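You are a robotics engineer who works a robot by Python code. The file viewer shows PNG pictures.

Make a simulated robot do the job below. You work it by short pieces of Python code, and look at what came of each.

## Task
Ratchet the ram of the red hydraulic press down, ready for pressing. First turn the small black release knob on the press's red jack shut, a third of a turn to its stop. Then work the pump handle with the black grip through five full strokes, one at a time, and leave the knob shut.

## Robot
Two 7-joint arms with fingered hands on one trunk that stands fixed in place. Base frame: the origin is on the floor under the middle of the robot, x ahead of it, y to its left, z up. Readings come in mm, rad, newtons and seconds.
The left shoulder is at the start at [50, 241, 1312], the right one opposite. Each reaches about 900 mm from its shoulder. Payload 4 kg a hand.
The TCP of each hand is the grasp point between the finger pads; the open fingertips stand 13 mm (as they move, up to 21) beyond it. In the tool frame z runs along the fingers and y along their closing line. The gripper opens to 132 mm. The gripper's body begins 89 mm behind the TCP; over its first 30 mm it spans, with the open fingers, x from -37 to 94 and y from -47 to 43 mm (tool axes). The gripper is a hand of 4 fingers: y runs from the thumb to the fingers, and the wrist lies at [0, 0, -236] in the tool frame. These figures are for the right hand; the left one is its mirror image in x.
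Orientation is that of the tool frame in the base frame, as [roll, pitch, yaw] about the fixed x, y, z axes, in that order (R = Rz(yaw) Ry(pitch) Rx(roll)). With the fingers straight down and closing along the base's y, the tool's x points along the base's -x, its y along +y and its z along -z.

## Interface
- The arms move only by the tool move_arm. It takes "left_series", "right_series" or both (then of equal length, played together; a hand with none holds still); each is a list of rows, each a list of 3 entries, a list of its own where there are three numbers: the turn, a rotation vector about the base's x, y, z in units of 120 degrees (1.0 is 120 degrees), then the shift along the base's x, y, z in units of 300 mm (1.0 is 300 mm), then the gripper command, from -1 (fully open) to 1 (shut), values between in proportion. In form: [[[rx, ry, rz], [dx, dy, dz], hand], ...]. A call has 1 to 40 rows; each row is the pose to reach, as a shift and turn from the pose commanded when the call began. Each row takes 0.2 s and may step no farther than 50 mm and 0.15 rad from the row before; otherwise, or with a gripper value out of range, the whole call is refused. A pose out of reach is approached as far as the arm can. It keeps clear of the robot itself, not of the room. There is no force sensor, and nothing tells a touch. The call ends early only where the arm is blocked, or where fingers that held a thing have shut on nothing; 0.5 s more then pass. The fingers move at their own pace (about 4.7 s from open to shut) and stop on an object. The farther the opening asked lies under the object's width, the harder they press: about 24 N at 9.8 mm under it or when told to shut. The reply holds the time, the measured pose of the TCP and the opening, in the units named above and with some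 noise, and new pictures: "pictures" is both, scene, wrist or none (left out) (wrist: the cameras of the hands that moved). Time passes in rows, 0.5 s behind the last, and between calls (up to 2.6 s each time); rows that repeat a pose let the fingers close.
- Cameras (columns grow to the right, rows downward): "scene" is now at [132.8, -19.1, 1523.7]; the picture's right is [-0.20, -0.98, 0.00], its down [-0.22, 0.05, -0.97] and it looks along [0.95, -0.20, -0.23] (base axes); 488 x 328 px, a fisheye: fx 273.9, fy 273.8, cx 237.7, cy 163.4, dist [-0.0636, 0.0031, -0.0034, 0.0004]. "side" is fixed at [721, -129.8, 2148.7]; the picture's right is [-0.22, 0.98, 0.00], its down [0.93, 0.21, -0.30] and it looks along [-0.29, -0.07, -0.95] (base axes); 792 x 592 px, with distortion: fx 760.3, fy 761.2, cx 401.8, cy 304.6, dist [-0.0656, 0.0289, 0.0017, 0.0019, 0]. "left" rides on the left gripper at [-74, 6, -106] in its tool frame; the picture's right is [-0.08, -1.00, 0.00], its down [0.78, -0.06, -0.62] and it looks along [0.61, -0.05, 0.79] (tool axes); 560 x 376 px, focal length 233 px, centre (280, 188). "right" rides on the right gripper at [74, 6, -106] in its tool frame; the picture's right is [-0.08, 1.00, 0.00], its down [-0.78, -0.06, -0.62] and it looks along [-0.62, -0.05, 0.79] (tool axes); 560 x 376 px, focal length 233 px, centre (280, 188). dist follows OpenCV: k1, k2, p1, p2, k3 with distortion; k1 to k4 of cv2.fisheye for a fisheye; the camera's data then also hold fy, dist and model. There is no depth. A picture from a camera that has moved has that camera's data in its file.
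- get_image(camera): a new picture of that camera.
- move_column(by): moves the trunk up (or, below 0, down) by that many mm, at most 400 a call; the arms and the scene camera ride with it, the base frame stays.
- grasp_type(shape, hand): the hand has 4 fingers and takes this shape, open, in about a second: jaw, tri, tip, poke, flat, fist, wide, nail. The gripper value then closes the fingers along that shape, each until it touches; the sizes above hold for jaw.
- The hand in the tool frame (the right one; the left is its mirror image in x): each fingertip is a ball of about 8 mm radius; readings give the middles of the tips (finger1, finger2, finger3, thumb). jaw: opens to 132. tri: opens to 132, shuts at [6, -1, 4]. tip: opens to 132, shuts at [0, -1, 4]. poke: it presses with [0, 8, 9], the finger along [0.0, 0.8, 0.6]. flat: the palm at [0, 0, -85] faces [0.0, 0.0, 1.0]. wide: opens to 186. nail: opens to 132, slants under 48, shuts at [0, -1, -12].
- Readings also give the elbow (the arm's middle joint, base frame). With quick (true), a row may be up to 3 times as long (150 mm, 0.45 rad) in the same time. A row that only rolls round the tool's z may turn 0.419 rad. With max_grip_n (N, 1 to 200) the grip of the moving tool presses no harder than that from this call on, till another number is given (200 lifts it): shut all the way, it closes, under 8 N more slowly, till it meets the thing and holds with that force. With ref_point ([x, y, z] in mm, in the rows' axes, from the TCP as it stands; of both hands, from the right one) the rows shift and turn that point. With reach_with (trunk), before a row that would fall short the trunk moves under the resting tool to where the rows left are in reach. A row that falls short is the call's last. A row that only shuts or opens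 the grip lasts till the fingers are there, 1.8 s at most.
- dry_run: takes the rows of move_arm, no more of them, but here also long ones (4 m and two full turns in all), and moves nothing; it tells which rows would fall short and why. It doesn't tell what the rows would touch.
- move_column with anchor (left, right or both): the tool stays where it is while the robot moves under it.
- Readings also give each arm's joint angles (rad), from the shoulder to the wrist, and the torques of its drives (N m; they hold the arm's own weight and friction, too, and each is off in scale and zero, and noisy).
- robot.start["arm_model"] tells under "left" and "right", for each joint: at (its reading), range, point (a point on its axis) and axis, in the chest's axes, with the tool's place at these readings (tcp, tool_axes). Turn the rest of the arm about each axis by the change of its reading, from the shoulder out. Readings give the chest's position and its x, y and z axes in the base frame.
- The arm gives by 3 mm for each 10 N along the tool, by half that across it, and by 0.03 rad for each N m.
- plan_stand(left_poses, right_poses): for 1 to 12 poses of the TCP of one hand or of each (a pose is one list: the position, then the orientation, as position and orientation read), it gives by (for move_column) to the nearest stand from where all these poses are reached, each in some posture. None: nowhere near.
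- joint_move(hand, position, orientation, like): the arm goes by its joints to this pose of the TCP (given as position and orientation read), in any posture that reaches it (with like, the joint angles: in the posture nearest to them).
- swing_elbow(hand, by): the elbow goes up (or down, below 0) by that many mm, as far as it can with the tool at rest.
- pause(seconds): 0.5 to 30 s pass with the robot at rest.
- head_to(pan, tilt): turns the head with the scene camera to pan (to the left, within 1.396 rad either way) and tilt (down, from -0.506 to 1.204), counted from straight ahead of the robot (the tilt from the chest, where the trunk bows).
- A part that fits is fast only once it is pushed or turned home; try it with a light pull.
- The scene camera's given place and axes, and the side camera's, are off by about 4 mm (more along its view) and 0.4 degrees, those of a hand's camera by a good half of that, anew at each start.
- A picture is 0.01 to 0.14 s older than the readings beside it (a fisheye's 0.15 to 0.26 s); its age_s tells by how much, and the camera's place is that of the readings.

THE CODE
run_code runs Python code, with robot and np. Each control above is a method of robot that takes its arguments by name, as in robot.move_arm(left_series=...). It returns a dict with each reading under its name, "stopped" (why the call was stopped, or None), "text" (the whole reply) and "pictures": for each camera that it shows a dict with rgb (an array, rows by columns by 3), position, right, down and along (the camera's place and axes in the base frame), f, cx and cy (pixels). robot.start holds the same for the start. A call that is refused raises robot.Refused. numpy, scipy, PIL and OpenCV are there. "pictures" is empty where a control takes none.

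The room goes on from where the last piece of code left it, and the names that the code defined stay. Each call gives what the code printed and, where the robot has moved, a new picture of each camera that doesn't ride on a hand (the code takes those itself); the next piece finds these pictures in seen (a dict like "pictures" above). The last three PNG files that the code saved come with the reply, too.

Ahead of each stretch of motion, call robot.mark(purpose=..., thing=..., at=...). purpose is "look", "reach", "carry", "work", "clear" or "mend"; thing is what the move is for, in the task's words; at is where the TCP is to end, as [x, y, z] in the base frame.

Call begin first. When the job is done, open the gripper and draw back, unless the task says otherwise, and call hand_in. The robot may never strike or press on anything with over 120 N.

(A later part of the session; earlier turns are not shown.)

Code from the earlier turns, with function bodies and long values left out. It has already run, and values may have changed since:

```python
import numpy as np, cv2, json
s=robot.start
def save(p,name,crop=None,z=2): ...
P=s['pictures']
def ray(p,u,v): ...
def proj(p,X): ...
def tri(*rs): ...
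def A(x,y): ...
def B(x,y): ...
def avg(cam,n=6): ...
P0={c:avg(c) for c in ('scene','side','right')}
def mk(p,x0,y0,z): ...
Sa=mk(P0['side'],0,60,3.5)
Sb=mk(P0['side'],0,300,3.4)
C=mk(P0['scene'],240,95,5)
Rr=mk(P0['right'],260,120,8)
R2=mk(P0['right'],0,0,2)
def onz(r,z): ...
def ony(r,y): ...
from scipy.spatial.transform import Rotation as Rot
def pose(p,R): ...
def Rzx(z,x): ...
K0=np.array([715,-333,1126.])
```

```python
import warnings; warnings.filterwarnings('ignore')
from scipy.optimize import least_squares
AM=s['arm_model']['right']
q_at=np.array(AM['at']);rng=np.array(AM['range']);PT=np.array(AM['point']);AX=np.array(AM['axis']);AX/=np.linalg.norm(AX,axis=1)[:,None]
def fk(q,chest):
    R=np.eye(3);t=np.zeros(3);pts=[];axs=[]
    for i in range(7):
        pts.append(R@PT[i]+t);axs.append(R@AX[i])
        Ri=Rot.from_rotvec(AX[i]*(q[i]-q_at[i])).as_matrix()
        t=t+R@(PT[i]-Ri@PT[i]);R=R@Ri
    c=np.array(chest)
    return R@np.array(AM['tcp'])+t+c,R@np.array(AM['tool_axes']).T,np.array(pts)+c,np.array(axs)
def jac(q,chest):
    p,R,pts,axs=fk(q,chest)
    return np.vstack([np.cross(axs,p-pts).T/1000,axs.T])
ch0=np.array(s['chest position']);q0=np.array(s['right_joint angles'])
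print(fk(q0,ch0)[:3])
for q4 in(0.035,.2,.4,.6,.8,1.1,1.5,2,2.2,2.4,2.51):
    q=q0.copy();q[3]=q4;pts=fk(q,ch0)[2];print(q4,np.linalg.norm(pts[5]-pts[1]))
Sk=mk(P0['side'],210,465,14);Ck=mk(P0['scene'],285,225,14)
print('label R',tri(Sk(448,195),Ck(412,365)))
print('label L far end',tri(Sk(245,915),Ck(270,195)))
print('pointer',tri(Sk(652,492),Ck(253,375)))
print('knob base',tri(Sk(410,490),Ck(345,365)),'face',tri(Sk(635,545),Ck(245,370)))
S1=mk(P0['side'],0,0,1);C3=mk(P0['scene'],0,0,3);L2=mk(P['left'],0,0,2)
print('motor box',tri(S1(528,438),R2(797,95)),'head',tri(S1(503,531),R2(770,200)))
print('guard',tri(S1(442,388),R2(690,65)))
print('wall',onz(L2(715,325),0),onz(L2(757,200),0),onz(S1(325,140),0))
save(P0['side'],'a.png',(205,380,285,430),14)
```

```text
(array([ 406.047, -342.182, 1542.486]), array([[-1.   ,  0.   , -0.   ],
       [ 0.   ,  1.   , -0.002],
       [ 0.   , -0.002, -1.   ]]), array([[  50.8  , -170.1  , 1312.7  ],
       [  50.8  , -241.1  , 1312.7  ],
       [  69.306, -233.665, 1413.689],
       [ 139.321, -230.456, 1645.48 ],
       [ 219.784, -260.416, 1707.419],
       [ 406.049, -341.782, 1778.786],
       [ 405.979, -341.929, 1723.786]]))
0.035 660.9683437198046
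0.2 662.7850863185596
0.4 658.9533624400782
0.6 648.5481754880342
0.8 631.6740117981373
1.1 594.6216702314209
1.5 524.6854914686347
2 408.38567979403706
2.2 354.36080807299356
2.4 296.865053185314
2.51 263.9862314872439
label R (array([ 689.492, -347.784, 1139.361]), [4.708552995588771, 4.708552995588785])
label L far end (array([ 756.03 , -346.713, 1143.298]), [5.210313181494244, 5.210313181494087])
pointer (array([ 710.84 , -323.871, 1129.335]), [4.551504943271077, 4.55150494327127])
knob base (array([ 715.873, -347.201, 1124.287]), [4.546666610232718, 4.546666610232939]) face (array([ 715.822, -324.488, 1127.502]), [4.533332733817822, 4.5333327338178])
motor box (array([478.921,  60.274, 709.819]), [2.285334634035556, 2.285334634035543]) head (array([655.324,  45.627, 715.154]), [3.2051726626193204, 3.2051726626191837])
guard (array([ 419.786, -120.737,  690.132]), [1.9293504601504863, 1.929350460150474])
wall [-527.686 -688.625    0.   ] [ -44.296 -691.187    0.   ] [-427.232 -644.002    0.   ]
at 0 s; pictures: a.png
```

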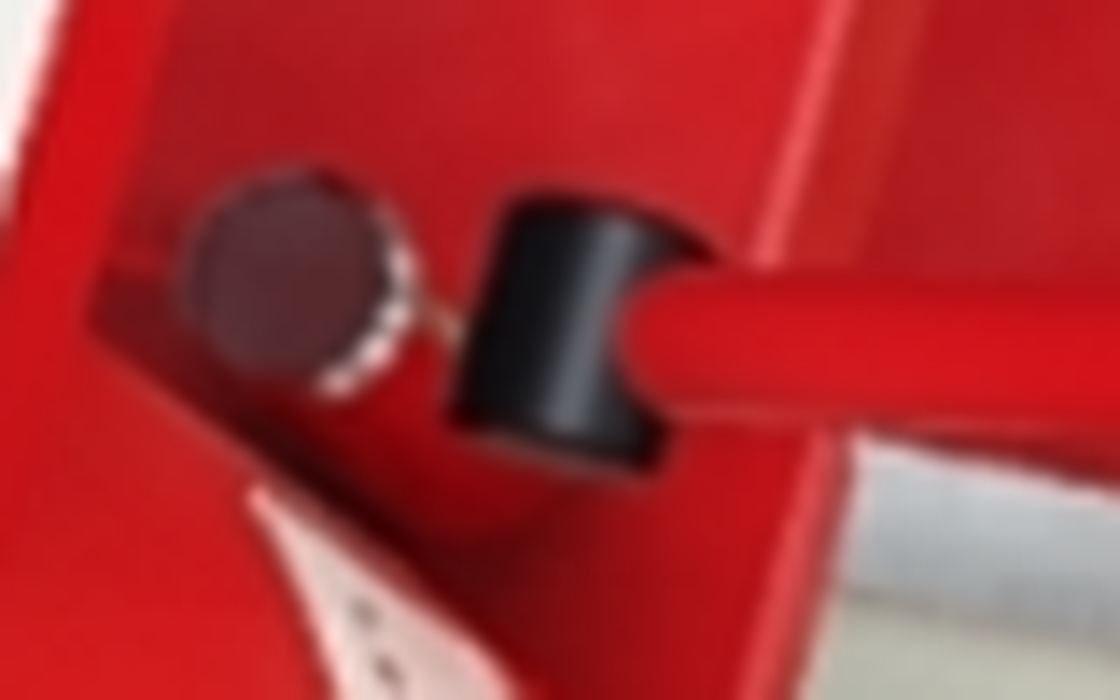

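```python
def ikstep(q,p,R,chest,it=40,k=0.0):
    q=q.copy();mid=rng.mean(1);half=(rng[:,1]-rng[:,0])/2
    for _ in range(it):
        pp,RR,_,_=fk(q,chest)
        e=np.r_[(p-pp)/1000,Rot.from_matrix(R@RR.T).as_rotvec()*.3]
        J=jac(q,chest);J[3:]*=.3
        free=np.ones(7)
        for _2 in range(3):
            Jf=J*free
            dq=Jf.T@np.linalg.solve(Jf@Jf.T+1e-5*np.eye(6),e)
            bad=((q+dq>rng[:,1])|(q+dq<rng[:,0]))&(free>0)
            if not bad.any():break
            free[bad]=0
        n=np.abs(dq).max()
        if n>.2:dq*=.2/n
        q=np.clip(q+dq,rng[:,0],rng[:,1])
        if np.linalg.norm(e)<1e-4:break
    return q,np.linalg.norm(e)*1000
def Ry(d): return Rot.from_rotvec([0,np.radians(d),0]).as_matrix()
def Rx(d): return Rot.from_rotvec([np.radians(d),0,0]).as_matrix()
def Rz(d): return Rot.from_rotvec([0,0,np.radians(d)]).as_matrix()
Rk0=Rzx([0,-1,0],[0,0,1])
def ik_all(p,R,chest,q3):
    out=[]
    for q5 in(-1.5,0,1.5):
      for q6 in(-1.2,1.2):
        for q7 in(-2,0,2):
            def f(q):
                pp,RR,_,_=fk(q,chest);return np.r_[(p-pp)/300,Rot.from_matrix(R@RR.T).as_rotvec(),.05*(q[2]-q3)]
            r=least_squares(f,[2,.1,q3,1,q5,q6,q7],bounds=(rng[:,0],rng[:,1]),max_nfev=40)
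            if np.abs(r.fun[:6]).max()<4e-3 and not any(np.abs(r.x-o).max()<.2 for o in out): out.append(r.x)
    return out
ch1=ch0+[0,0,-150]
K=np.array([716,-328,1125.])
for phi in(-150,-90,-30,30,90,150):
    print('knob',phi,[np.round(q,2) for q in ik_all(K,Rz(10)@Ry(phi)@Rk0,ch1,0.3)])
PV=np.array([599.3,-357.7,1200.2]);TIP=np.array([570.4,-137,1270.6]);hd=(TIP-PV)/np.linalg.norm(TIP-PV);print(hd,np.linalg.norm(TIP-PV))
G=PV+hd*180
for sg in(1,-1):
  for pit in(0,25):
    for q3 in(0,.6):
      print('handle',sg,pit,q3,[(np.round(q,2),fk(q,ch1)[2][3].round()) for q in ik_all(G,Rzx(np.cross(hd,[np.sin(np.radians(pit)),0,np.cos(np.radians(pit))]),sg*hd),ch1,q3)])
```

```text
knob -150 [array([ 1.83, -0.14,  0.3 ,  0.69, -1.79, -1.71, -0.12]), array([ 1.81, -0.11,  0.39,  0.66,  1.26,  1.74,  3.  ]), array([ 1.43,  0.09,  1.81,  0.69,  2.86, -1.97, -0.56])]
knob -90 [array([ 1.83, -0.14,  0.3 ,  0.69, -1.79, -1.71, -1.16]), array([ 1.83, -0.14,  0.3 ,  0.69,  1.35,  1.71,  1.98]), array([ 1.43,  0.09,  1.81,  0.69,  2.86, -1.97, -1.61])]
knob -30 [array([ 1.83, -0.14,  0.3 ,  0.69, -1.79, -1.71, -2.21]), array([ 1.83, -0.14,  0.3 ,  0.69,  1.35,  1.71,  0.93]), array([ 1.43,  0.09,  1.81,  0.69,  2.86, -1.97, -2.65])]
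knob 30 [array([ 1.81, -0.12,  0.39,  0.66, -1.88, -1.74,  3.  ]), array([ 1.83, -0.14,  0.3 ,  0.69,  1.35,  1.71, -0.12]), array([ 1.43,  0.09,  1.81,  0.69,  2.86, -1.97,  2.58])]
knob 90 [array([ 1.83, -0.14,  0.3 ,  0.68, -1.79, -1.71,  1.98]), array([ 1.83, -0.14,  0.3 ,  0.69,  1.35,  1.71, -1.16]), array([ 1.43,  0.09,  1.81,  0.69,  2.86, -1.97,  1.53])]
knob 150 [array([ 1.83, -0.14,  0.3 ,  0.69, -1.79, -1.71,  0.93]), array([ 1.83, -0.14,  0.3 ,  0.69,  1.35,  1.71, -2.21]), array([ 1.43,  0.09,  1.81,  0.69,  2.86, -1.97,  0.49])]
[-0.124  0.945  0.302] 233.45205075132662
handle 1 0 0 [(array([ 2.97,  0.08,  0.13,  2.37, -0.03,  0.96,  0.22]), array([ 140., -265., 1495.])), (array([ 2.97, -0.4 , -0.12,  2.37, -0.2 ,  1.02,  0.84]), array([ 136., -110., 1470.]))]
handle 1 0 0.6 [(array([ 2.71,  0.73,  0.6 ,  2.37,  0.23,  1.04, -0.66]), array([ 186., -457., 1394.]))]
handle 1 25 0 [(array([ 2.97,  0.63,  0.46,  2.14, -2.02, -0.42,  1.84]), array([ 127., -432., 1439.])), (array([ 2.97,  0.63,  0.46,  2.14,  1.12,  0.42, -1.31]), array([ 127., -432., 1439.]))]
handle 1 25 0.6 [(array([ 2.88,  0.75,  0.6 ,  2.14, -1.97, -0.55,  1.7 ]), array([ 144., -462., 1410.])), (array([ 2.88,  0.75,  0.6 ,  2.14,  1.17,  0.55, -1.44]), array([ 144., -462., 1410.]))]
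handle -1 0 0 [(array([ 2.97,  0.08,  0.13,  2.37, -0.03,  0.96, -2.92]), array([ 140., -265., 1495.])), (array([ 2.97, -0.4 , -0.12,  2.37, -0.2 ,  1.02, -2.3 ]), array([ 136., -111., 1470.])), (array([2.91, 0.35, 0.28, 2.37, 0.09, 0.96, 3.  ]), array([ 153., -351., 1473.]))]
handle -1 0 0.6 [(array([2.71, 0.73, 0.6 , 2.37, 0.23, 1.04, 2.48]), array([ 186., -458., 1394.])), (array([ 2.96,  0.14,  0.16,  2.37,  0.  ,  0.95, -3.  ]), array([ 142., -285., 1492.]))]
handle -1 25 0 [(array([ 2.97,  0.63,  0.45,  2.14, -2.02, -0.42, -1.31]), array([ 127., -432., 1439.])), (array([2.97, 0.63, 0.45, 2.14, 1.12, 0.42, 1.84]), array([ 127., -432., 1439.]))]
handle -1 25 0.6 [(array([ 2.88,  0.75,  0.6 ,  2.14, -1.97, -0.55, -1.44]), array([ 144., -462., 1410.])), (array([2.88, 0.75, 0.6 , 2.14, 1.17, 0.55, 1.7 ]), array([ 144., -462., 1410.]))]
at 0 s; pictures: none, as the robot has not moved
```

```python
from scipy.interpolate import CubicSpline,PchipInterpolator
from scipy.spatial.transform import RotationSpline
def dbox(p,lo,hi): return np.linalg.norm(np.maximum(0,np.maximum(np.array(lo)-p,p-np.array(hi))),axis=-1)
def dseg(p,a,b):
    t=np.clip((p-a)@(b-a)/((b-a)@(b-a)),0,1);return np.linalg.norm(p-a-t[:,None]*(b-a),axis=1)
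def obst(p,dz):
    return {'top':dbox(p,[336,-470,1368],[985,-343,1509]),'upright':dbox(p,[336,-450,0],[400,-356,1500]),
     'gauge':dbox(p,[378,-362,1260],[466,-326,1347]),'handle':dseg(p,PV,TIP)-13,
     'jack':dseg(p,np.array([661,-405,1115.]),np.array([661,-405,1330.]))-58,'plate':dbox(p,[587,-465,1095],[737,-347,1116]),
     'beam':dbox(p,[400,-450,1050],[920,-358,1100]),'bed':dbox(p,[330,-550,0],[990,-260,880]),
     'left':np.minimum(dbox(p,[279,-60,1540+dz],[415,70,1750+dz]),dbox(p,[305,-98,1452+dz],[333,70,1560+dz]))}
def spheres(q,chest,w):
    p,R,pts,_=fk(q,chest);S=[]
    for t in np.linspace(.3,1,5):S.append((pts[1]+t*(pts[3]-pts[1]),55,'upper'))
    for t in np.linspace(0,1,9):S.append((pts[3]+t*(pts[5]-pts[3]),45,'fore'))
    for z in(-200,-160,-120):S.append((p+R@[0,0,z],47,'palm'))
    S.append((p+R@[76,6,-110],24,'cam'))
    for x in(-23,0,23):
        for y,z in((w/2+8,8),(w/2+16,-20),(w/2+22,-50)):S.append((p+R@[x,y,z],12,'fing'))
    for y,z in((w/2+8,8),(w/2+16,-20),(w/2+22,-50)):S.append((p+R@[0,-y,z],12,'thumb'))
    return S
def clear(q,chest,w):
    S=spheres(q,chest,w);p=np.array([a for a,_,_ in S]);r=np.array([a for _,a,_ in S])
    o=obst(p,chest[2]-1312.7);res=sorted((float((d-r).min()),k,S[int((d-r).argmin())][2]) for k,d in o.items())
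    return [(round(a),b,c) for a,b,c in res[:2]]
def path(wps,vmax=38,wmax=.12,ramp=.25,nmin=4):
    ps=np.array([w[0] for w in wps],float);Rs=Rot.from_matrix([w[1] for w in wps]);ws=[w[2] for w in wps]
    d=[max(np.linalg.norm(ps[i+1]-ps[i])/vmax,(Rs[i+1]*Rs[i].inv()).magnitude()/wmax,.1) for i in range(len(ps)-1)]
    u=np.r_[0,np.cumsum(d)]
    fp=CubicSpline(u,ps,bc_type='natural');rv=(Rs*Rs[0].inv()).as_rotvec();fr=CubicSpline(u,rv,bc_type='natural');fw=PchipInterpolator(u,ws)
    n=max(nmin,int(np.ceil(u[-1]/(1-ramp))));t=np.linspace(0,1,401)
    v=np.minimum(1,np.minimum(t,1-t)/ramp);c=np.r_[0,np.cumsum((v[1:]+v[:-1])/2)];c/=c[-1]
    uu=np.interp(np.arange(1,n+1)/n,t,c)*u[-1]
    return [(fp(x),(Rot.from_rotvec(fr(x))*Rs[0]).as_matrix(),float(fw(x))) for x in uu]
def meas(r): return np.array(r['right_position']),Rot.from_euler('xyz',r['right_orientation']).as_matrix()
cmd=[*meas(s),132.]
def rows(tr): return [[(Rot.from_matrix(R@cmd[1].T).as_rotvec()/np.radians(120)).tolist(),((p-cmd[0])/300).tolist(),float(np.clip(1-w/66,-1,1))] for p,R,w in tr]
def sim(tr,q,chest,every=1):
    for i,(p,R,w) in enumerate(tr):
        q,e=ikstep(q,p,R,chest)
        if i%every==0 or i==len(tr)-1: print(i,p.round(),q.round(2),'el',fk(q,chest)[2][3].round(),'e%.1f'%e,clear(q,chest,w))
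    return q
def RH(pitch,yaw,roll=0):  # pitch below horizontal, yaw of the fingers, roll about the fingers
    return Rz(yaw)@Ry(pitch)@Rx(roll)@Rzx([1,0,0],[0,0,-1])
T1=path([tuple(cmd),([440,-245,1525],RH(90,0),100),([475,-205,1420],RH(86,-3),70),([490,-195,1290],RH(75,-8),60)])
q1=sim(T1,q0,ch0)
print(robot.dry_run(right_series=rows(T1))['text'])
SL=13
def RK(phi,sl=SL,bias=2): return Rz(bias)@Ry(phi+90)@Rz(sl)@Ry(-90)@Rk0
print(RK(-150),RK(-90))
T2=path([([490,-195,1140],RH(75,-8),60),([570,-195,1112],RH(40,-20,3),60),([660,-218,1112],RH(10,-45,15),60),([706,-262,1120],RK(-150,SL,17),60)])
q2=sim(T2,q1,ch1)
T3=path([T2[-1],(K,RK(-150),60)],vmax=15)
q3=sim(T3,q2,ch1)
q4=sim([(K,RK(f),24) for f in range(-150,-19,10)],q3,ch1)
```

```text
8  0.43 -1.48 -1.79] el [ 149. -129. 1623.] e0.0 [(52, 'left', 'fore'), (71, 'top', 'thumb')]
8 [ 483. -200. 1374.] [ 2.95 -0.36 -0.26  1.61  0.42 -1.31 -1.75] el [ 143. -128. 1625.] e0.0 [(41, 'left', 'fore'), (77, 'gauge', 'thumb')]
9 [ 486. -198. 1339.] [ 2.95 -0.39 -0.23  1.74  0.47 -1.15 -1.76] el [ 139. -117. 1622.] e0.0 [(24, 'left', 'fore'), (64, 'handle', 'fing')]
10 [ 489. -196. 1312.] [ 2.96 -0.39 -0.19  1.83  0.48 -1.01 -1.75] el [ 137. -115. 1622.] e0.0 [(16, 'left', 'fore'), (45, 'handle', 'fing')]
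11 [ 490. -195. 1295.] [ 2.96 -0.39 -0.16  1.88  0.49 -0.92 -1.74] el [ 137. -115. 1621.] e0.0 [(13, 'left', 'fore'), (36, 'handle', 'fing')]
12 [ 490. -195. 1290.] [ 2.96 -0.39 -0.16  1.9   0.5  -0.9  -1.75] el [ 137. -114. 1621.] e0.0 [(12, 'left', 'fore'), (33, 'handle', 'fing')]
right hand would fall short: row 9, 10, 11, 12, 13 (row 9: the arm would meet the robot's body; short by 17.0 mm and 0.017 rad; another posture of the arm reaches the last pose; with reach_with the robot looks for a place from which the rows are in reach)
right fingertips at the last pose, as now bent (base frame): [[479.0, -119.0, 1280.0], [501.0, -122.0, 1286.0], [523.0, -125.0, 1292.0], [480.0, -269.0, 1287.0]]
[[-0.479  0.865  0.146]
 [-0.242  0.03  -0.97 ]
 [-0.844 -0.5    0.195]] [[-0.966 -0.     0.259]
 [-0.259 -0.    -0.966]
 [ 0.    -1.     0.   ]]
0 [ 491. -195. 1140.] [ 2.96 -0.4  -0.16  1.9   0.51 -0.89 -1.75] el [ 137. -113. 1471.] e0.0 [(12, 'left', 'fore'), (57, 'handle', 'palm')]
1 [ 494. -195. 1138.] [ 2.96 -0.4  -0.15  1.91  0.51 -0.85 -1.74] el [ 137. -113. 1471.] e1.3 [(11, 'left', 'fore'), (55, 'handle', 'palm')]
2 [ 499. -194. 1136.] [ 2.96 -0.4  -0.14  1.92  0.51 -0.8  -1.72] el [ 137. -112. 1470.] e3.1 [(10, 'left', 'fore'), (53, 'handle', 'palm')]
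3 [ 506. -194. 1133.] [ 2.96 -0.4  -0.12  1.95  0.51 -0.72 -1.7 ] el [ 137. -112. 1470.] e5.3 [(8, 'left', 'fore'), (51, 'handle', 'palm')]
4 [ 516. -194. 1129.] [ 2.96 -0.4  -0.09  1.98  0.5  -0.61 -1.66] el [ 137. -111. 1470.] e7.0 [(6, 'left', 'fore'), (49, 'handle', 'palm')]
5 [ 527. -193. 1124.] [ 2.96 -0.4  -0.05  2.01  0.48 -0.47 -1.59] el [ 137. -110. 1469.] e7.1 [(1, 'left', 'fore'), (48, 'handle', 'palm')]
6 [ 541. -193. 1120.] [ 2.97 -0.22  0.12  2.07 -0.35 -0.29 -0.77] el [ 139. -162. 1486.] e0.0 [(14, 'left', 'fore'), (54, 'handle', 'palm')]
7 [ 555. -194. 1115.] [ 2.95 -0.36  0.07  2.1  -0.32 -0.15 -0.67] el [ 142. -117. 1471.] e0.0 [(-9, 'left', 'fore'), (55, 'handle', 'palm')]
8 [ 570. -195. 1112.] [ 2.91 -0.38  0.11  2.11 -1.45 -0.17  0.54] el [ 154. -112. 1465.] e0.0 [(-18, 'left', 'fore'), (56, 'handle', 'palm')]
9 [ 585. -197. 1110.] [ 2.85 -0.38  0.14  2.1  -1.81 -0.32  1.  ] el [ 170. -109. 1458.] e0.0 [(-27, 'left', 'fore'), (57, 'handle', 'palm')]
10 [ 600. -200. 1109.] [ 2.78 -0.39  0.17  2.07 -1.86 -0.49  1.16] el [ 190. -107. 1448.] e0.0 [(-36, 'left', 'fore'), (58, 'handle', 'palm')]
11 [ 615. -203. 1109.] [ 2.7  -0.39  0.19  2.01 -1.84 -0.65  1.23] el [ 212. -107. 1436.] e0.0 [(-43, 'left', 'fore'), (60, 'handle', 'palm')]
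12 [ 629. -207. 1109.] [ 2.62 -0.38  0.2   1.93 -1.8  -0.8   1.25] el [ 234. -107. 1422.] e0.0 [(-45, 'left', 'fore'), (62, 'handle', 'palm')]
13 [ 642. -211. 1110.] [ 2.54 -0.38  0.21  1.84 -1.75 -0.93  1.25] el [ 254. -107. 1406.] e0.0 [(-45, 'left', 'fore'), (66, 'handle', 'palm')]
14 [ 654. -215. 1111.] [ 2.46 -0.38  0.2   1.75 -1.71 -1.03  1.22] el [ 272. -107. 1390.] e0.0 [(-45, 'left', 'fore'), (70, 'handle', 'palm')]
15 [ 665. -220. 1113.] [ 2.39 -0.38  0.19  1.65 -1.67 -1.12  1.16] el [ 288. -107. 1374.] e0.0 [(-43, 'left', 'fore'), (74, 'handle', 'palm')]
16 [ 674. -225. 1114.] [ 2.33 -0.4   0.16  1.56 -1.62 -1.18  1.08] el [ 299. -104. 1358.] e0.0 [(-47, 'left', 'upper'), (79, 'handle', 'palm')]
17 [ 681. -231. 1115.] [ 2.27 -0.4   0.14  1.47 -1.59 -1.24  0.97] el [ 310. -104. 1343.] e0.0 [(-49, 'left', 'upper'), (76, 'plate', 'thumb')]
18 [ 687. -236. 1116.] [ 2.22 -0.4   0.11  1.39 -1.58 -1.3   0.84] el [ 320. -104. 1328.] e0.0 [(-49, 'left', 'upper'), (71, 'plate', 'thumb')]
19 [ 692. -242. 1117.] [ 2.16 -0.4   0.08  1.31 -1.57 -1.35  0.7 ] el [ 329. -105. 1313.] e0.0 [(-48, 'left', 'upper'), (67, 'jack', 'thumb')]
20 [ 697. -247. 1118.] [ 2.11 -0.4   0.06  1.24 -1.57 -1.41  0.57] el [ 337. -106. 1298.] e0.0 [(-45, 'left', 'upper'), (64, 'jack', 'thumb')]
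21 [ 700. -251. 1118.] [ 2.06 -0.4   0.03  1.18 -1.57 -1.45  0.45] el [ 344. -107. 1285.] e0.0 [(-33, 'left', 'upper'), (61, 'jack', 'thumb')]
22 [ 702. -255. 1119.] [ 2.02 -0.4   0.01  1.14 -1.59 -1.48  0.35] el [ 348. -107. 1273.] e0.0 [(-21, 'left', 'upper'), (59, 'jack', 'thumb')]
23 [ 704. -258. 1119.] [ 1.99 -0.4  -0.02  1.1  -1.59 -1.5   0.27] el [ 352. -108. 1264.] e0.0 [(-12, 'left', 'upper'), (58, 'jack', 'thumb')]
24 [ 705. -260. 1120.] [ 1.97 -0.4  -0.04  1.08 -1.6  -1.52  0.22] el [ 354. -108. 1257.] e0.0 [(-5, 'left', 'upper'), (58, 'jack', 'thumb')]
25 [ 706. -262. 1120.] [ 1.96 -0.4  -0.05  1.06 -1.61 -1.53  0.19] el [ 356. -108. 1253.] e0.1 [(0, 'left', 'upper'), (57, 'jack', 'thumb')]
26 [ 706. -262. 1120.] [ 1.95 -0.4  -0.05  1.06 -1.61 -1.53  0.18] el [ 356. -109. 1252.] e0.0 [(1, 'left', 'upper'), (57, 'jack', 'thumb')]
0 [ 707. -267. 1120.] [ 1.94 -0.39 -0.06  1.03 -1.6  -1.54  0.16] el [ 358. -112. 1248.] e0.1 [(6, 'left', 'upper'), (53, 'jack', 'thumb')]
1 [ 709. -280. 1121.] [ 1.9  -0.37 -0.07  0.96 -1.59 -1.57  0.11] el [ 365. -120. 1238.] e0.0 [(20, 'left', 'upper'), (41, 'jack', 'thumb')]
2 [ 711. -295. 1122.] [ 1.85 -0.34 -0.09  0.86 -1.58 -1.6   0.05] el [ 371. -130. 1225.] e0.0 [(29, 'jack', 'thumb'), (32, 'plate', 'fing')]
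3 [ 713. -310. 1124.] [ 1.8  -0.31 -0.1   0.75 -1.57 -1.63 -0.02] el [ 377. -141. 1208.] e0.0 [(16, 'plate', 'fing'), (17, 'jack', 'thumb')]
4 [ 715. -323. 1125.] [ 1.74 -0.27 -0.12  0.61 -1.56 -1.66 -0.1 ] el [ 383. -152. 1187.] e0.0 [(2, 'plate', 'fing'), (6, 'jack', 'thumb')]
5 [ 716. -328. 1125.] [ 1.71 -0.26 -0.13  0.55 -1.57 -1.67 -0.14] el [ 384. -156. 1178.] e0.0 [(-2, 'plate', 'fing'), (2, 'jack', 'thumb')]
0 [ 716. -328. 1125.] [ 1.71 -0.26 -0.13  0.55 -1.57 -1.67 -0.14] el [ 384. -156. 1178.] e0.0 [(-6, 'plate', 'fing'), (5, 'beam', 'fing')]
1 [ 716. -328. 1125.] [ 1.77 -0.27 -0.11  0.67 -1.56 -1.63 -0.25] el [ 382. -153. 1199.] e0.1 [(-6, 'plate', 'fing'), (5, 'beam', 'fing')]
2 [ 716. -328. 1125.] [ 1.82 -0.27 -0.09  0.75 -1.55 -1.6  -0.39] el [ 379. -151. 1216.] e0.0 [(-6, 'plate', 'fing'), (5, 'beam', 'fing')]
3 [ 716. -328. 1125.] [ 1.86 -0.27 -0.07  0.81 -1.54 -1.56 -0.53] el [ 376. -151. 1230.] e0.0 [(-6, 'plate', 'fing'), (5, 'beam', 'fing')]
4 [ 716. -328. 1125.] [ 1.9  -0.27 -0.05  0.85 -1.53 -1.54 -0.69] el [ 374. -151. 1241.] e0.0 [(-6, 'plate', 'fing'), (5, 'beam', 'fing')]
5 [ 716. -328. 1125.] [ 1.93 -0.26 -0.02  0.88 -1.52 -1.52 -0.87] el [ 372. -153. 1250.] e0.0 [(-7, 'plate', 'fing'), (5, 'beam', 'fing')]
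6 [ 716. -328. 1125.] [ 1.95 -0.25 -0.    0.9  -1.5  -1.5  -1.05] el [ 371. -155. 1257.] e0.0 [(-7, 'plate', 'fing'), (3, 'jack', 'fing')]
7 [ 716. -328. 1125.] [ 1.96 -0.24  0.02  0.89 -1.48 -1.49 -1.23] el [ 370. -158. 1262.] e0.0 [(-7, 'plate', 'fing'), (1, 'jack', 'fing')]
8 [ 716. -328. 1125.] [ 1.97 -0.23  0.04  0.87 -1.47 -1.5  -1.43] el [ 370. -161. 1264.] e0.0 [(-7, 'plate', 'fing'), (0, 'jack', 'fing')]
9 [ 716. -328. 1125.] [ 1.97 -0.22  0.06  0.84 -1.45 -1.51 -1.63] el [ 371. -164. 1264.] e0.0 [(-7, 'plate', 'fing'), (-1, 'jack', 'fing')]
10 [ 716. -328. 1125.] [ 1.95 -0.21  0.08  0.79 -1.43 -1.52 -1.84] el [ 373. -167. 1260.] e0.0 [(-3, 'plate', 'fing'), (-1, 'jack', 'fing')]
11 [ 716. -328. 1125.] [ 1.93 -0.2   0.09  0.72 -1.41 -1.55 -2.06] el [ 375. -169. 1252.] e0.0 [(-1, 'jack', 'fing'), (-1, 'plate', 'fing')]
12 [ 716. -328. 1125.] [ 1.89 -0.2   0.1   0.63 -1.4  -1.59 -2.28] el [ 379. -170. 1240.] e0.1 [(-1, 'plate', 'fing'), (-1, 'jack', 'fing')]
13 [ 716. -328. 1125.] [ 1.83 -0.2   0.11  0.49 -1.39 -1.63 -2.53] el [ 383. -170. 1220.] e0.0 [(-1, 'plate', 'fing'), (0, 'jack', 'fing')]
at 0 s; pictures: scene, side
```

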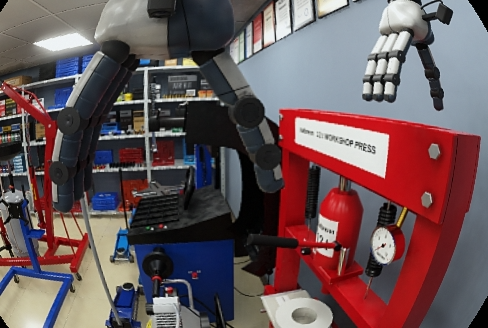

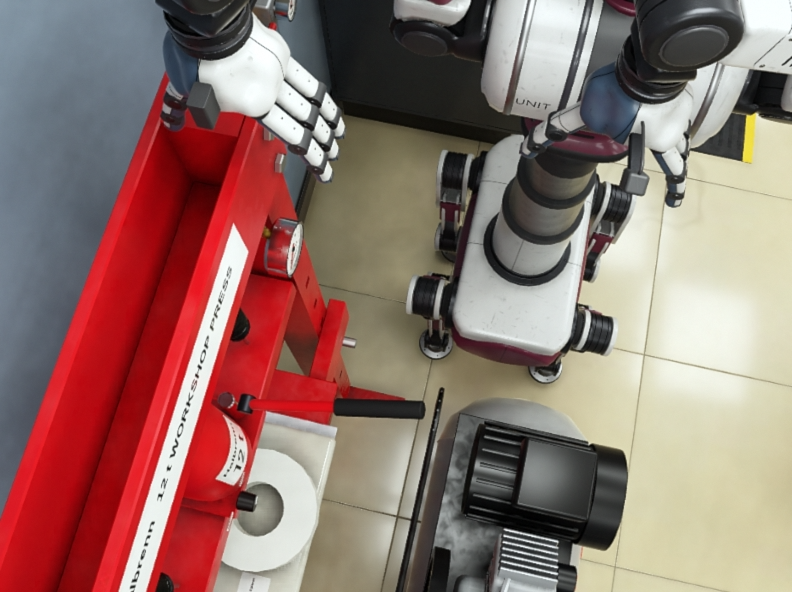

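```python
DZ=np.array([0,0,150.])
def up(tr,dz=DZ): return [(np.array(p)+dz,R,w) for p,R,w in tr]
def dry(tr,left=None):
    kw={'right_series':rows([(np.array(p,float),R,w) for p,R,w in tr])}
    if left is not None: kw['left_series']=[[[0,0,0],list(np.array(left)/300),-1]]*len(tr)
    try:
        r=robot.dry_run(**kw);return r['text'].split('\nright fingertips')[0].split('\nleft fingertips')[0]
    except Exception as e: return 'REF '+str(e)
print(robot.dry_run(right_series=rows(T1[:3])).keys())
K=np.array([716,-324,1125.])
knob=up([([706,-262,1120],RK(-150,SL,17),60),(K,RK(-150),60)]+[(K,RK(f),24) for f in(-120,-90,-60,-22)])
for y1,x1 in((-200,490),(-225,490),(-240,495)):
    A_=[([450,y1-40,1525],RH(90,0),100),([x1-5,y1-5,1420],RH(88,0),70),([x1,y1,1290],RH(80,0),60)]+up([([570,y1,1105],RH(45,-15,3),60),([660,-230,1110],RH(12,-42,15),60)])
    print('A',y1,dry(A_+knob));print('   left aside',dry(A_+knob,[0,150,0]))
B_=[([520,-230,1520],RH(75,-50,-40),100),([650,-170,1420],RH(35,-55,0),70),([710,-190,1275],RH(5,-60,25),60)]
print('B',dry(B_+knob));print('   left aside',dry(B_+knob,[0,150,0]))
```

```text
dict_keys(['stopped', 'text', 'every row is in reach', 'right fingertips at the last pose, as now bent (base frame)', 'pictures'])
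A -200 every row is in reach
   left aside every row is in reach
A -225 every row is in reach
   left aside every row is in reach
A -240 every row is in reach
   left aside every row is in reach
B every row is in reach
   left aside every row is in reach
at 0 s; pictures: scene, side
```

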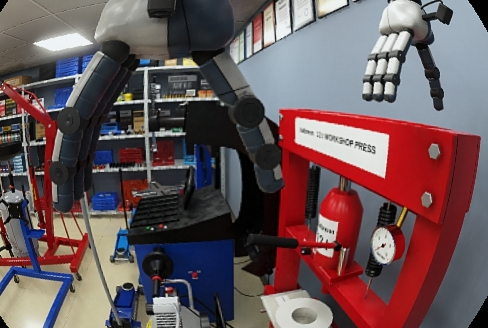

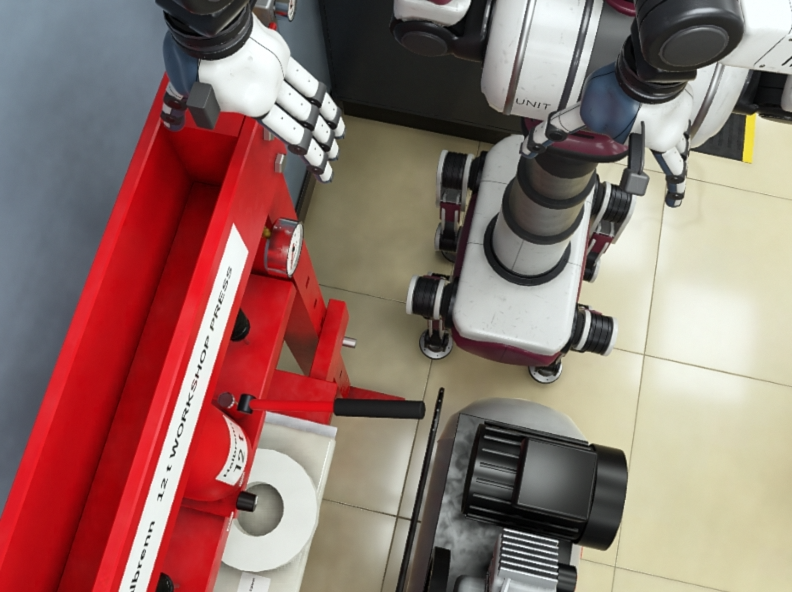

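```python
T1=path([tuple(cmd),([445,-258,1528],RH(90,0),105),([482,-225,1425],RH(88,0),75),([494,-220,1290],RH(78,0),60)])
print(len(T1),dry(T1))
T2=path([([494,-220,1140],RH(78,0),60),([570,-220,1108],RH(45,-15,3),60),([660,-230,1110],RH(12,-42,15),60),([706,-262,1120],RK(-150,SL,17),60)],wmax=.135,ramp=.2)
print(len(T2),dry(T1+up(T2)))
q1=sim(T1,q0,ch0,2)
def RG(pit,sg=-1): return Rzx(np.cross(hd,[np.sin(np.radians(pit)),0,np.cos(np.radians(pit))]),sg*hd)
def onh(a,p,R): return PV+Rx(a)@(p-PV),Rx(a)@R
pre=T1[2::2]+[T1[-1]]+up(T2[3::3])+knob
for pit in(15,30,45):
  for sg in(-1,1):
    R=RG(pit,sg)
    rl=120 if sg<0 else 200
    back=up([([700,-270,1125],RK(-22,SL,12),60),([630,-225,1115],RH(15,-42,140 if sg<0 else 170),60),([505,-200,1125],RH(50,-8,rl),60)])+[(G-R[:,2]*60,R,60),(G,R,60)]+[(*onh(a,G,R),24) for a in(-25,-50,0,20)]
    print(pit,sg,len(pre),dry(pre+back))
```

```text
13 every row is in reach
23 every row is in reach
0 [ 408. -337. 1541.] [ 2.96 -0.08 -0.47  1.1   0.16 -1.91 -1.97] el [ 141. -228. 1645.] e0.0 [(12, 'top', 'thumb'), (22, 'upright', 'thumb')]
2 [ 427. -294. 1541.] [ 2.92 -0.13 -0.44  1.06  0.23 -1.92 -1.9 ] el [ 153. -208. 1640.] e0.0 [(12, 'top', 'thumb'), (30, 'upright', 'thumb')]
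4 [ 455. -245. 1512.] [ 2.88 -0.21 -0.39  1.1   0.3  -1.85 -1.82] el [ 165. -180. 1632.] e0.0 [(29, 'top', 'thumb'), (65, 'upright', 'thumb')]
6 [ 478. -227. 1445.] [ 2.87 -0.28 -0.35  1.31  0.35 -1.63 -1.83] el [ 167. -157. 1626.] e0.0 [(43, 'top', 'thumb'), (75, 'left', 'fore')]
8 [ 490. -222. 1372.] [ 2.89 -0.33 -0.31  1.56  0.41 -1.35 -1.87] el [ 162. -140. 1623.] e0.0 [(51, 'left', 'fore'), (54, 'top', 'thumb')]
10 [ 493. -220. 1311.] [ 2.9  -0.35 -0.27  1.78  0.49 -1.07 -1.94] el [ 157. -130. 1621.] e0.0 [(35, 'left', 'fore'), (46, 'gauge', 'thumb')]
12 [ 494. -220. 1290.] [ 2.9  -0.36 -0.25  1.85  0.52 -0.97 -1.96] el [ 157. -128. 1621.] e0.0 [(32, 'left', 'fore'), (39, 'handle', 'fing')]
15 -1 20 right hand would fall short: row 24, 26, 27, 28 (row 24: joint 4 at its end (1 is at the shoulder); short by 2.0 mm and 0.733 rad; another posture of the arm reaches the last pose; with reach_with the robot looks for a place from which the rows are in reach)
15 1 20 right hand would fall short: row 24, 26, 27, 28 (row 24: joint 4 at its end (1 is at the shoulder); short by 1.0 mm and 0.244 rad; another posture of the arm reaches the last pose; with reach_with the robot looks for a place from which the rows are in reach)
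30 -1 20 every row is in reach
30 1 20 every row is in reach
45 -1 20 every row is in reach
45 1 20 right hand would fall short: row 27 (row 27: the arm would meet the robot's body; short by 8.0 mm and 0.052 rad; another posture of the arm reaches the last pose; with reach_with the robot looks for a place from which the rows are in reach)
at 0 s; pictures: scene, side
```

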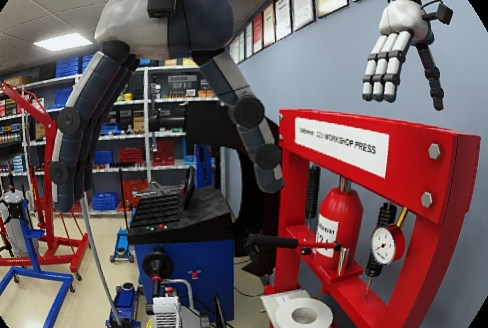

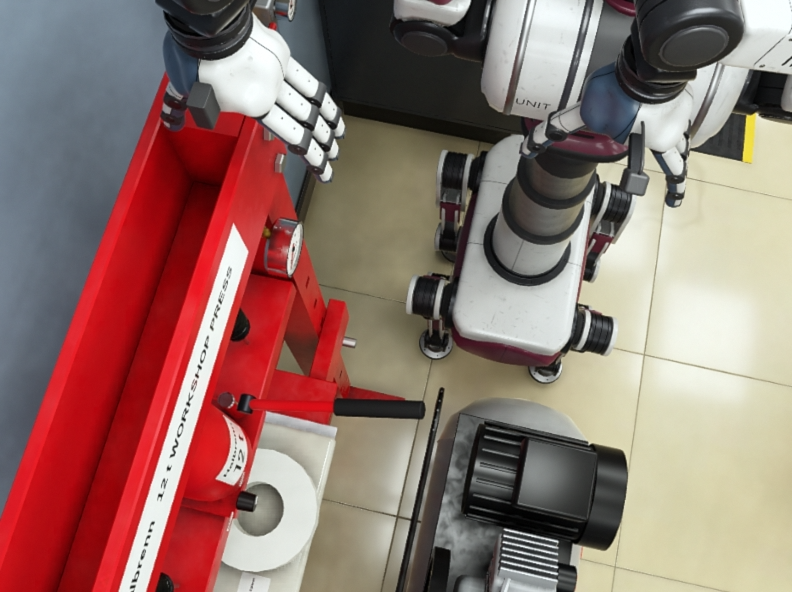

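```python
log=[]
def show(r):
    p,R=meas(r)
    print('t',r['clock'],'stop',r['stopped'],'p',p,'err',(p-cmd[0]).round(1),'rot',np.degrees(Rot.from_matrix(R@cmd[1].T).as_rotvec()).round(1),'w',r['right_grip_width'])
    print(' q',r['right_joint angles'],'tau',r['right_joint torques'],'el',r['right_elbow'],'chest',r['chest position']);print(' tips',r['right_fingertips'])
def go(tr,**kw):
    global last
    r=robot.move_arm(right_series=rows(tr),**kw)
    cmd[0],cmd[1],cmd[2]=np.array(tr[-1][0],float),tr[-1][1],tr[-1][2]
    last=r;log.append((cmd[0].copy(),cmd[1].copy(),r));show(r)
    if r['stopped']: print(r['text'])
    return r
T1=path([tuple(cmd),([440,-260,1540],RH(90,0),100),([480,-217,1440],RH(88,0),70),([494,-220,1290],RH(78,0),60)])
print([t[0].round().tolist() for t in T1]);d=dry(T1+up(T2));print(d)
if d.startswith('every'):
    robot.mark(purpose='reach',thing='release knob',at=[716,-324,1125])
    r=go(T1,pictures='wrist');print(r['text'])
    P1={'right':r['pictures']['right']};save(P1['right'],'a.png',None,2)
```

```text
[[408.0, -337.0, 1542.0], [415.0, -320.0, 1545.0], [425.0, -292.0, 1547.0], [439.0, -262.0, 1541.0], [453.0, -240.0, 1520.0], [467.0, -226.0, 1488.0], [478.0, -218.0, 1450.0], [486.0, -215.0, 1411.0], [490.0, -214.0, 1374.0], [493.0, -216.0, 1339.0], [494.0, -218.0, 1312.0], [494.0, -219.0, 1295.0], [494.0, -220.0, 1290.0]]
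every row is in reach
t 3.0 stop None p [ 492.2 -221.2 1290.2] err [-1.8 -1.2  0.2] rot [-0.2 -0.1  0.2] w 59.4
 q [2.934, -0.204, -0.11, 1.848, 0.293, -0.908, -1.777] tau [10.86, 1.39, -1.4, -5.89, 0.11, 0.2, 0.04] el [148.2, -175.6, 1633.8] chest [30.6, -0.0, 1312.5]
 tips [[22.9, 38.4, 4.8], [0.0, 38.3, 5.3], [-23.3, 38.0, 4.4], [0.0, -38.6, 4.0]]
clock: 3.0
left_position: [318.5, -13.1, 1465.2]
left_orientation: [-3.141, -0.001, -3.141]
left_grip_width: 131.8
left_shape: jaw
left_fingertips: [[-23.5, 73.6, 4.7], [-0.1, 74.0, 4.8], [23.7, 73.8, 5.5], [0.1, -76.6, 3.3]]
left_joint angles: [2.608, 0.19, 1.477, 1.438, 2.574, 1.798, -0.251]
left_joint torques: [11.57, 4.81, 5.61, -4.02, -0.08, 0.03, 0.01]
left_elbow: [228.3, 277.6, 1604.6]
right_position: [492.2, -221.2, 1290.2]
right_orientation: [-3.138, 0.212, -3.137]
right_grip_width: 59.4
right_shape: jaw
right_fingertips: [[22.9, 38.4, 4.8], [0.0, 38.3, 5.3], [-23.3, 38.0, 4.4], [0.0, -38.6, 4.0]]
right_joint angles: [2.934, -0.204, -0.11, 1.848, 0.293, -0.908, -1.777]
right_joint torques: [10.86, 1.39, -1.4, -5.89, 0.11, 0.2, 0.04]
right_elbow: [148.2, -175.6, 1633.8]
right joints allow a turn about the tool's z of: [0.175, -2.269]
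trunk travel left (down, up): [-323.0, 29.0]
chest position: [30.6, -0.0, 1312.5]
chest axes: [[1.0, 0.0, -0.0005], [0.0, 1.0, 0.0001], [0.0005, -0.0001, 1.0]]
head pan, tilt: [-0.202, 0.23]
at 3 s; pictures: scene, side, a.png
```

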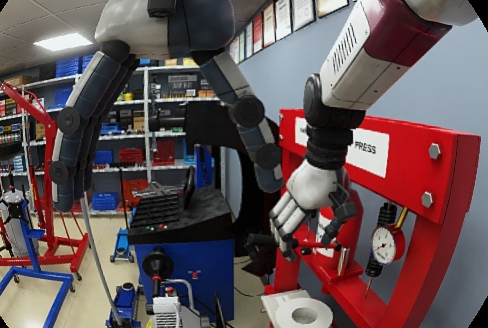

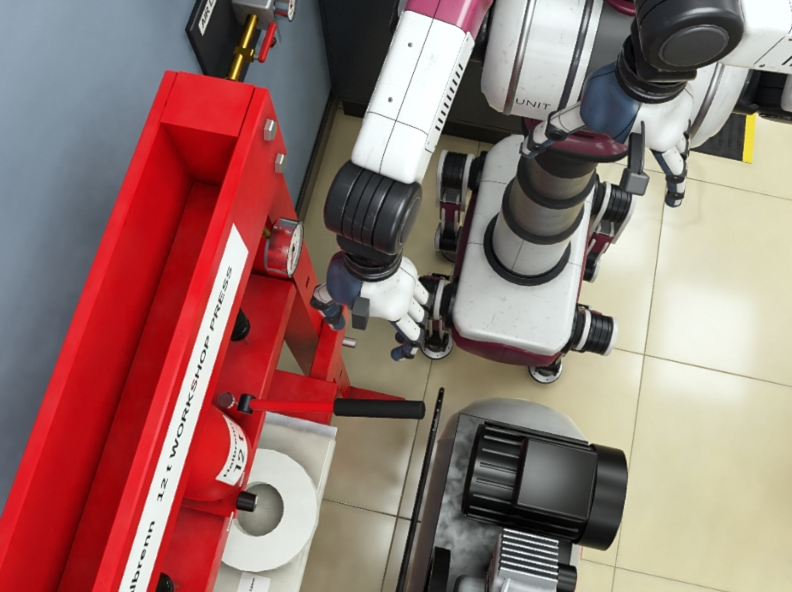

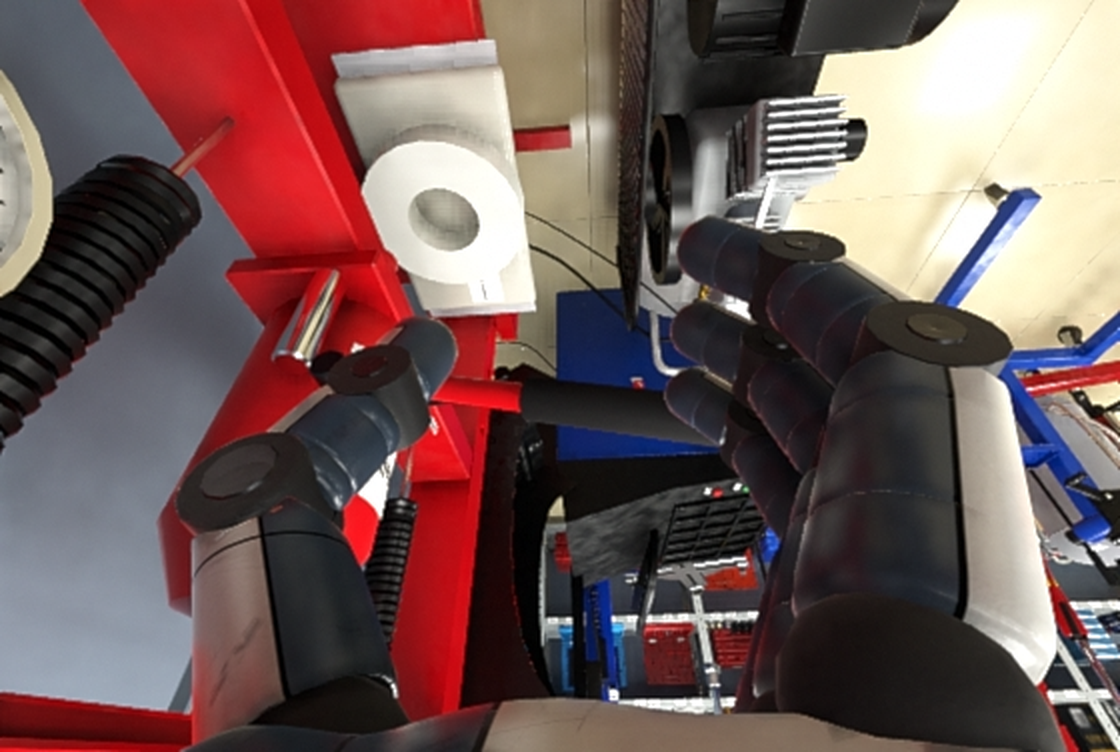

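```python
r=robot.move_column(by=-150);cmd[0]=cmd[0]+[0,0,-150];last=r;show(r)
P2={c:avg(c,3) for c in('right','scene')}
save(P2['right'],'a.png',None,2.5);save(P2['scene'],'b.png',(240,60,440,260),5)
```

```text
t 6.5 stop the arm was blocked; the commanded pose is now the measured one p [ 482.9 -204.6 1144.7] err [-11.1  15.4   4.7] rot [-0.1  0.2  1.1] w 59.8
 q [2.967, 0.553, 0.613, 1.998, -0.817, -1.122, -0.764] tau [8.38, -2.64, 3.56, -5.33, 0.03, 0.04, 0.01] el [197.6, -408.0, 1446.7] chest [63.1, 0.2, 1170.0]
 tips [[22.9, 38.4, 4.8], [0.0, 38.3, 5.3], [-23.3, 38.0, 4.4], [0.0, -40.0, 3.2]]
at 7 s; pictures: scene, side, a.png, b.png
```

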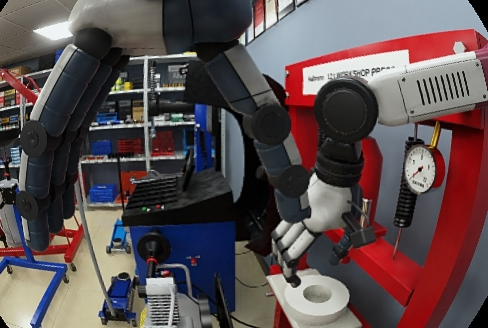

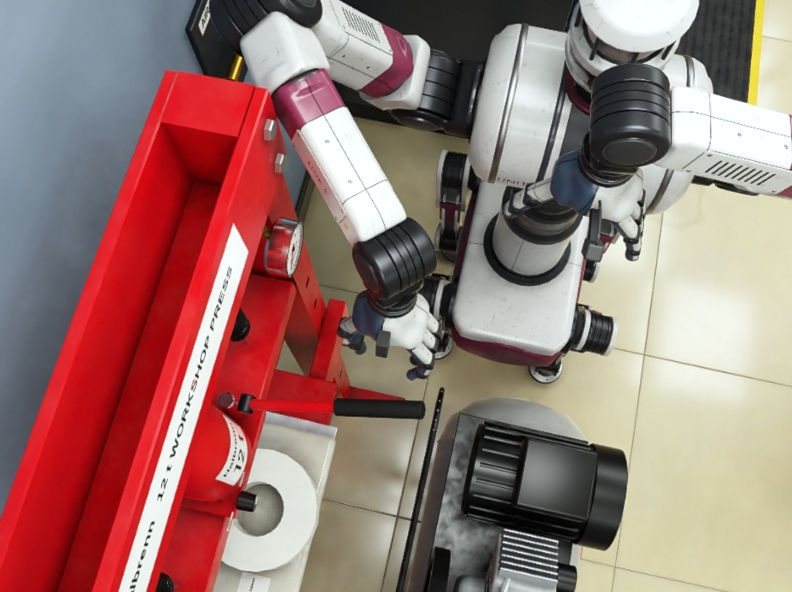

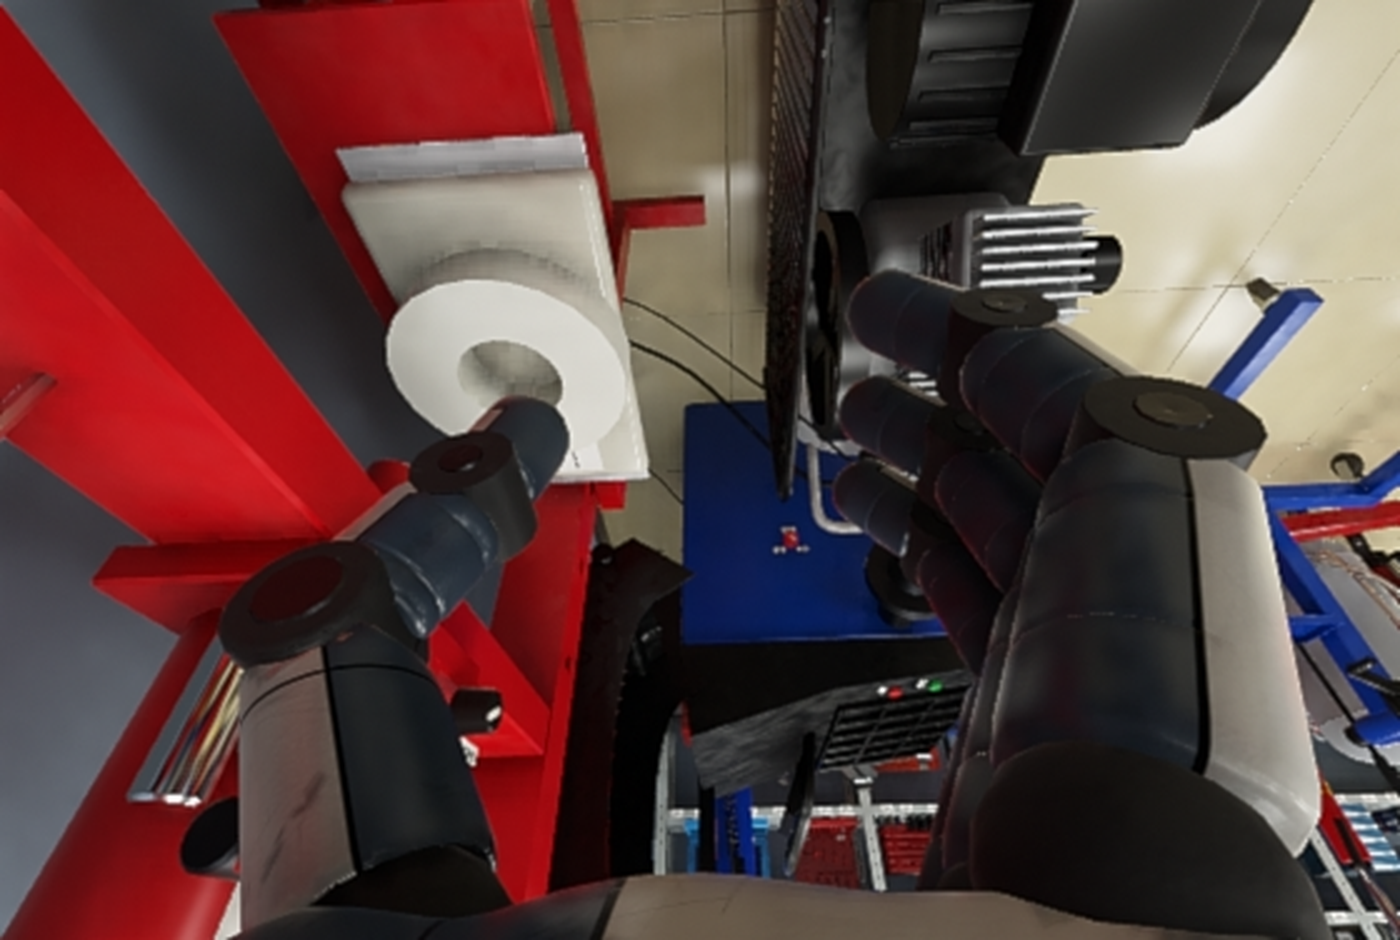

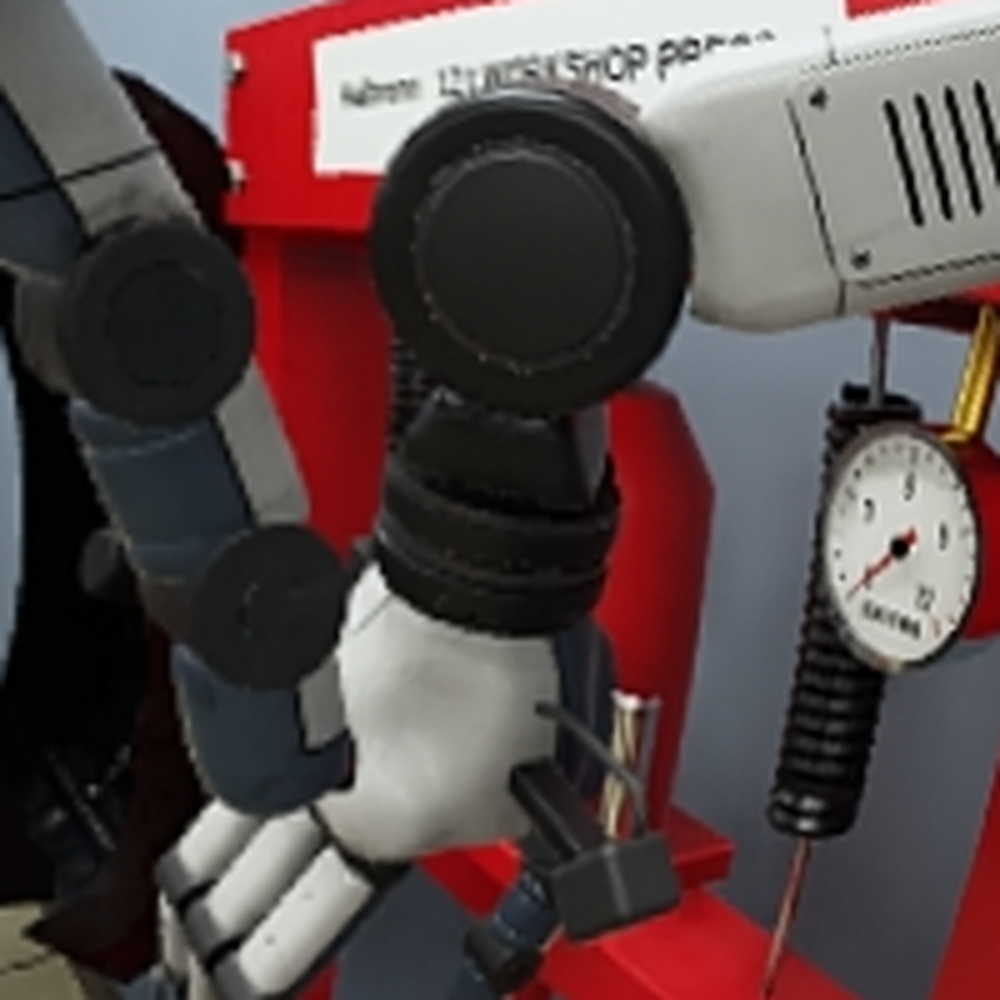

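```python
print(last['text'])
cmd[0],cmd[1]=meas(last)
save(seen['side'],'a.png',(150,0,450,300),4)
```

```text
clock: 6.5
left_position: [319.0, -11.6, 1318.2]
left_orientation: [-3.139, -0.004, 3.141]
left_grip_width: 131.8
left_shape: jaw
left_fingertips: [[-23.5, 73.6, 4.7], [-0.1, 74.0, 4.8], [23.7, 73.8, 5.5], [0.1, -76.6, 3.3]]
left_joint angles: [2.697, 0.218, 1.604, 1.529, 2.557, 1.806, -0.115]
left_joint torques: [11.56, 4.93, 6.11, -4.06, -0.05, 0.07, 0.01]
left_elbow: [268.9, 286.2, 1455.5]
right_position: [482.9, -204.6, 1144.7]
right_orientation: [-3.139, 0.206, -3.121]
right_grip_width: 59.8
right_shape: jaw
right_fingertips: [[22.9, 38.4, 4.8], [0.0, 38.3, 5.3], [-23.3, 38.0, 4.4], [0.0, -40.0, 3.2]]
right_joint angles: [2.967, 0.553, 0.613, 1.998, -0.817, -1.122, -0.764]
right_joint torques: [8.38, -2.64, 3.56, -5.33, 0.03, 0.04, 0.01]
right_elbow: [197.6, -408.0, 1446.7]
trunk travel left (down, up): [-182.0, 169.0]
chest position: [63.1, 0.2, 1170.0]
chest axes: [[0.9913, -0.0001, -0.1313], [0.0, 1.0, -0.0006], [0.1313, 0.0006, 0.9913]]
head pan, tilt: [-0.202, 0.23]
stopped: the arm was blocked; the commanded pose is now the measured one
the right hand was carried 20.0 mm aside
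at 7 s; pictures: a.png
```

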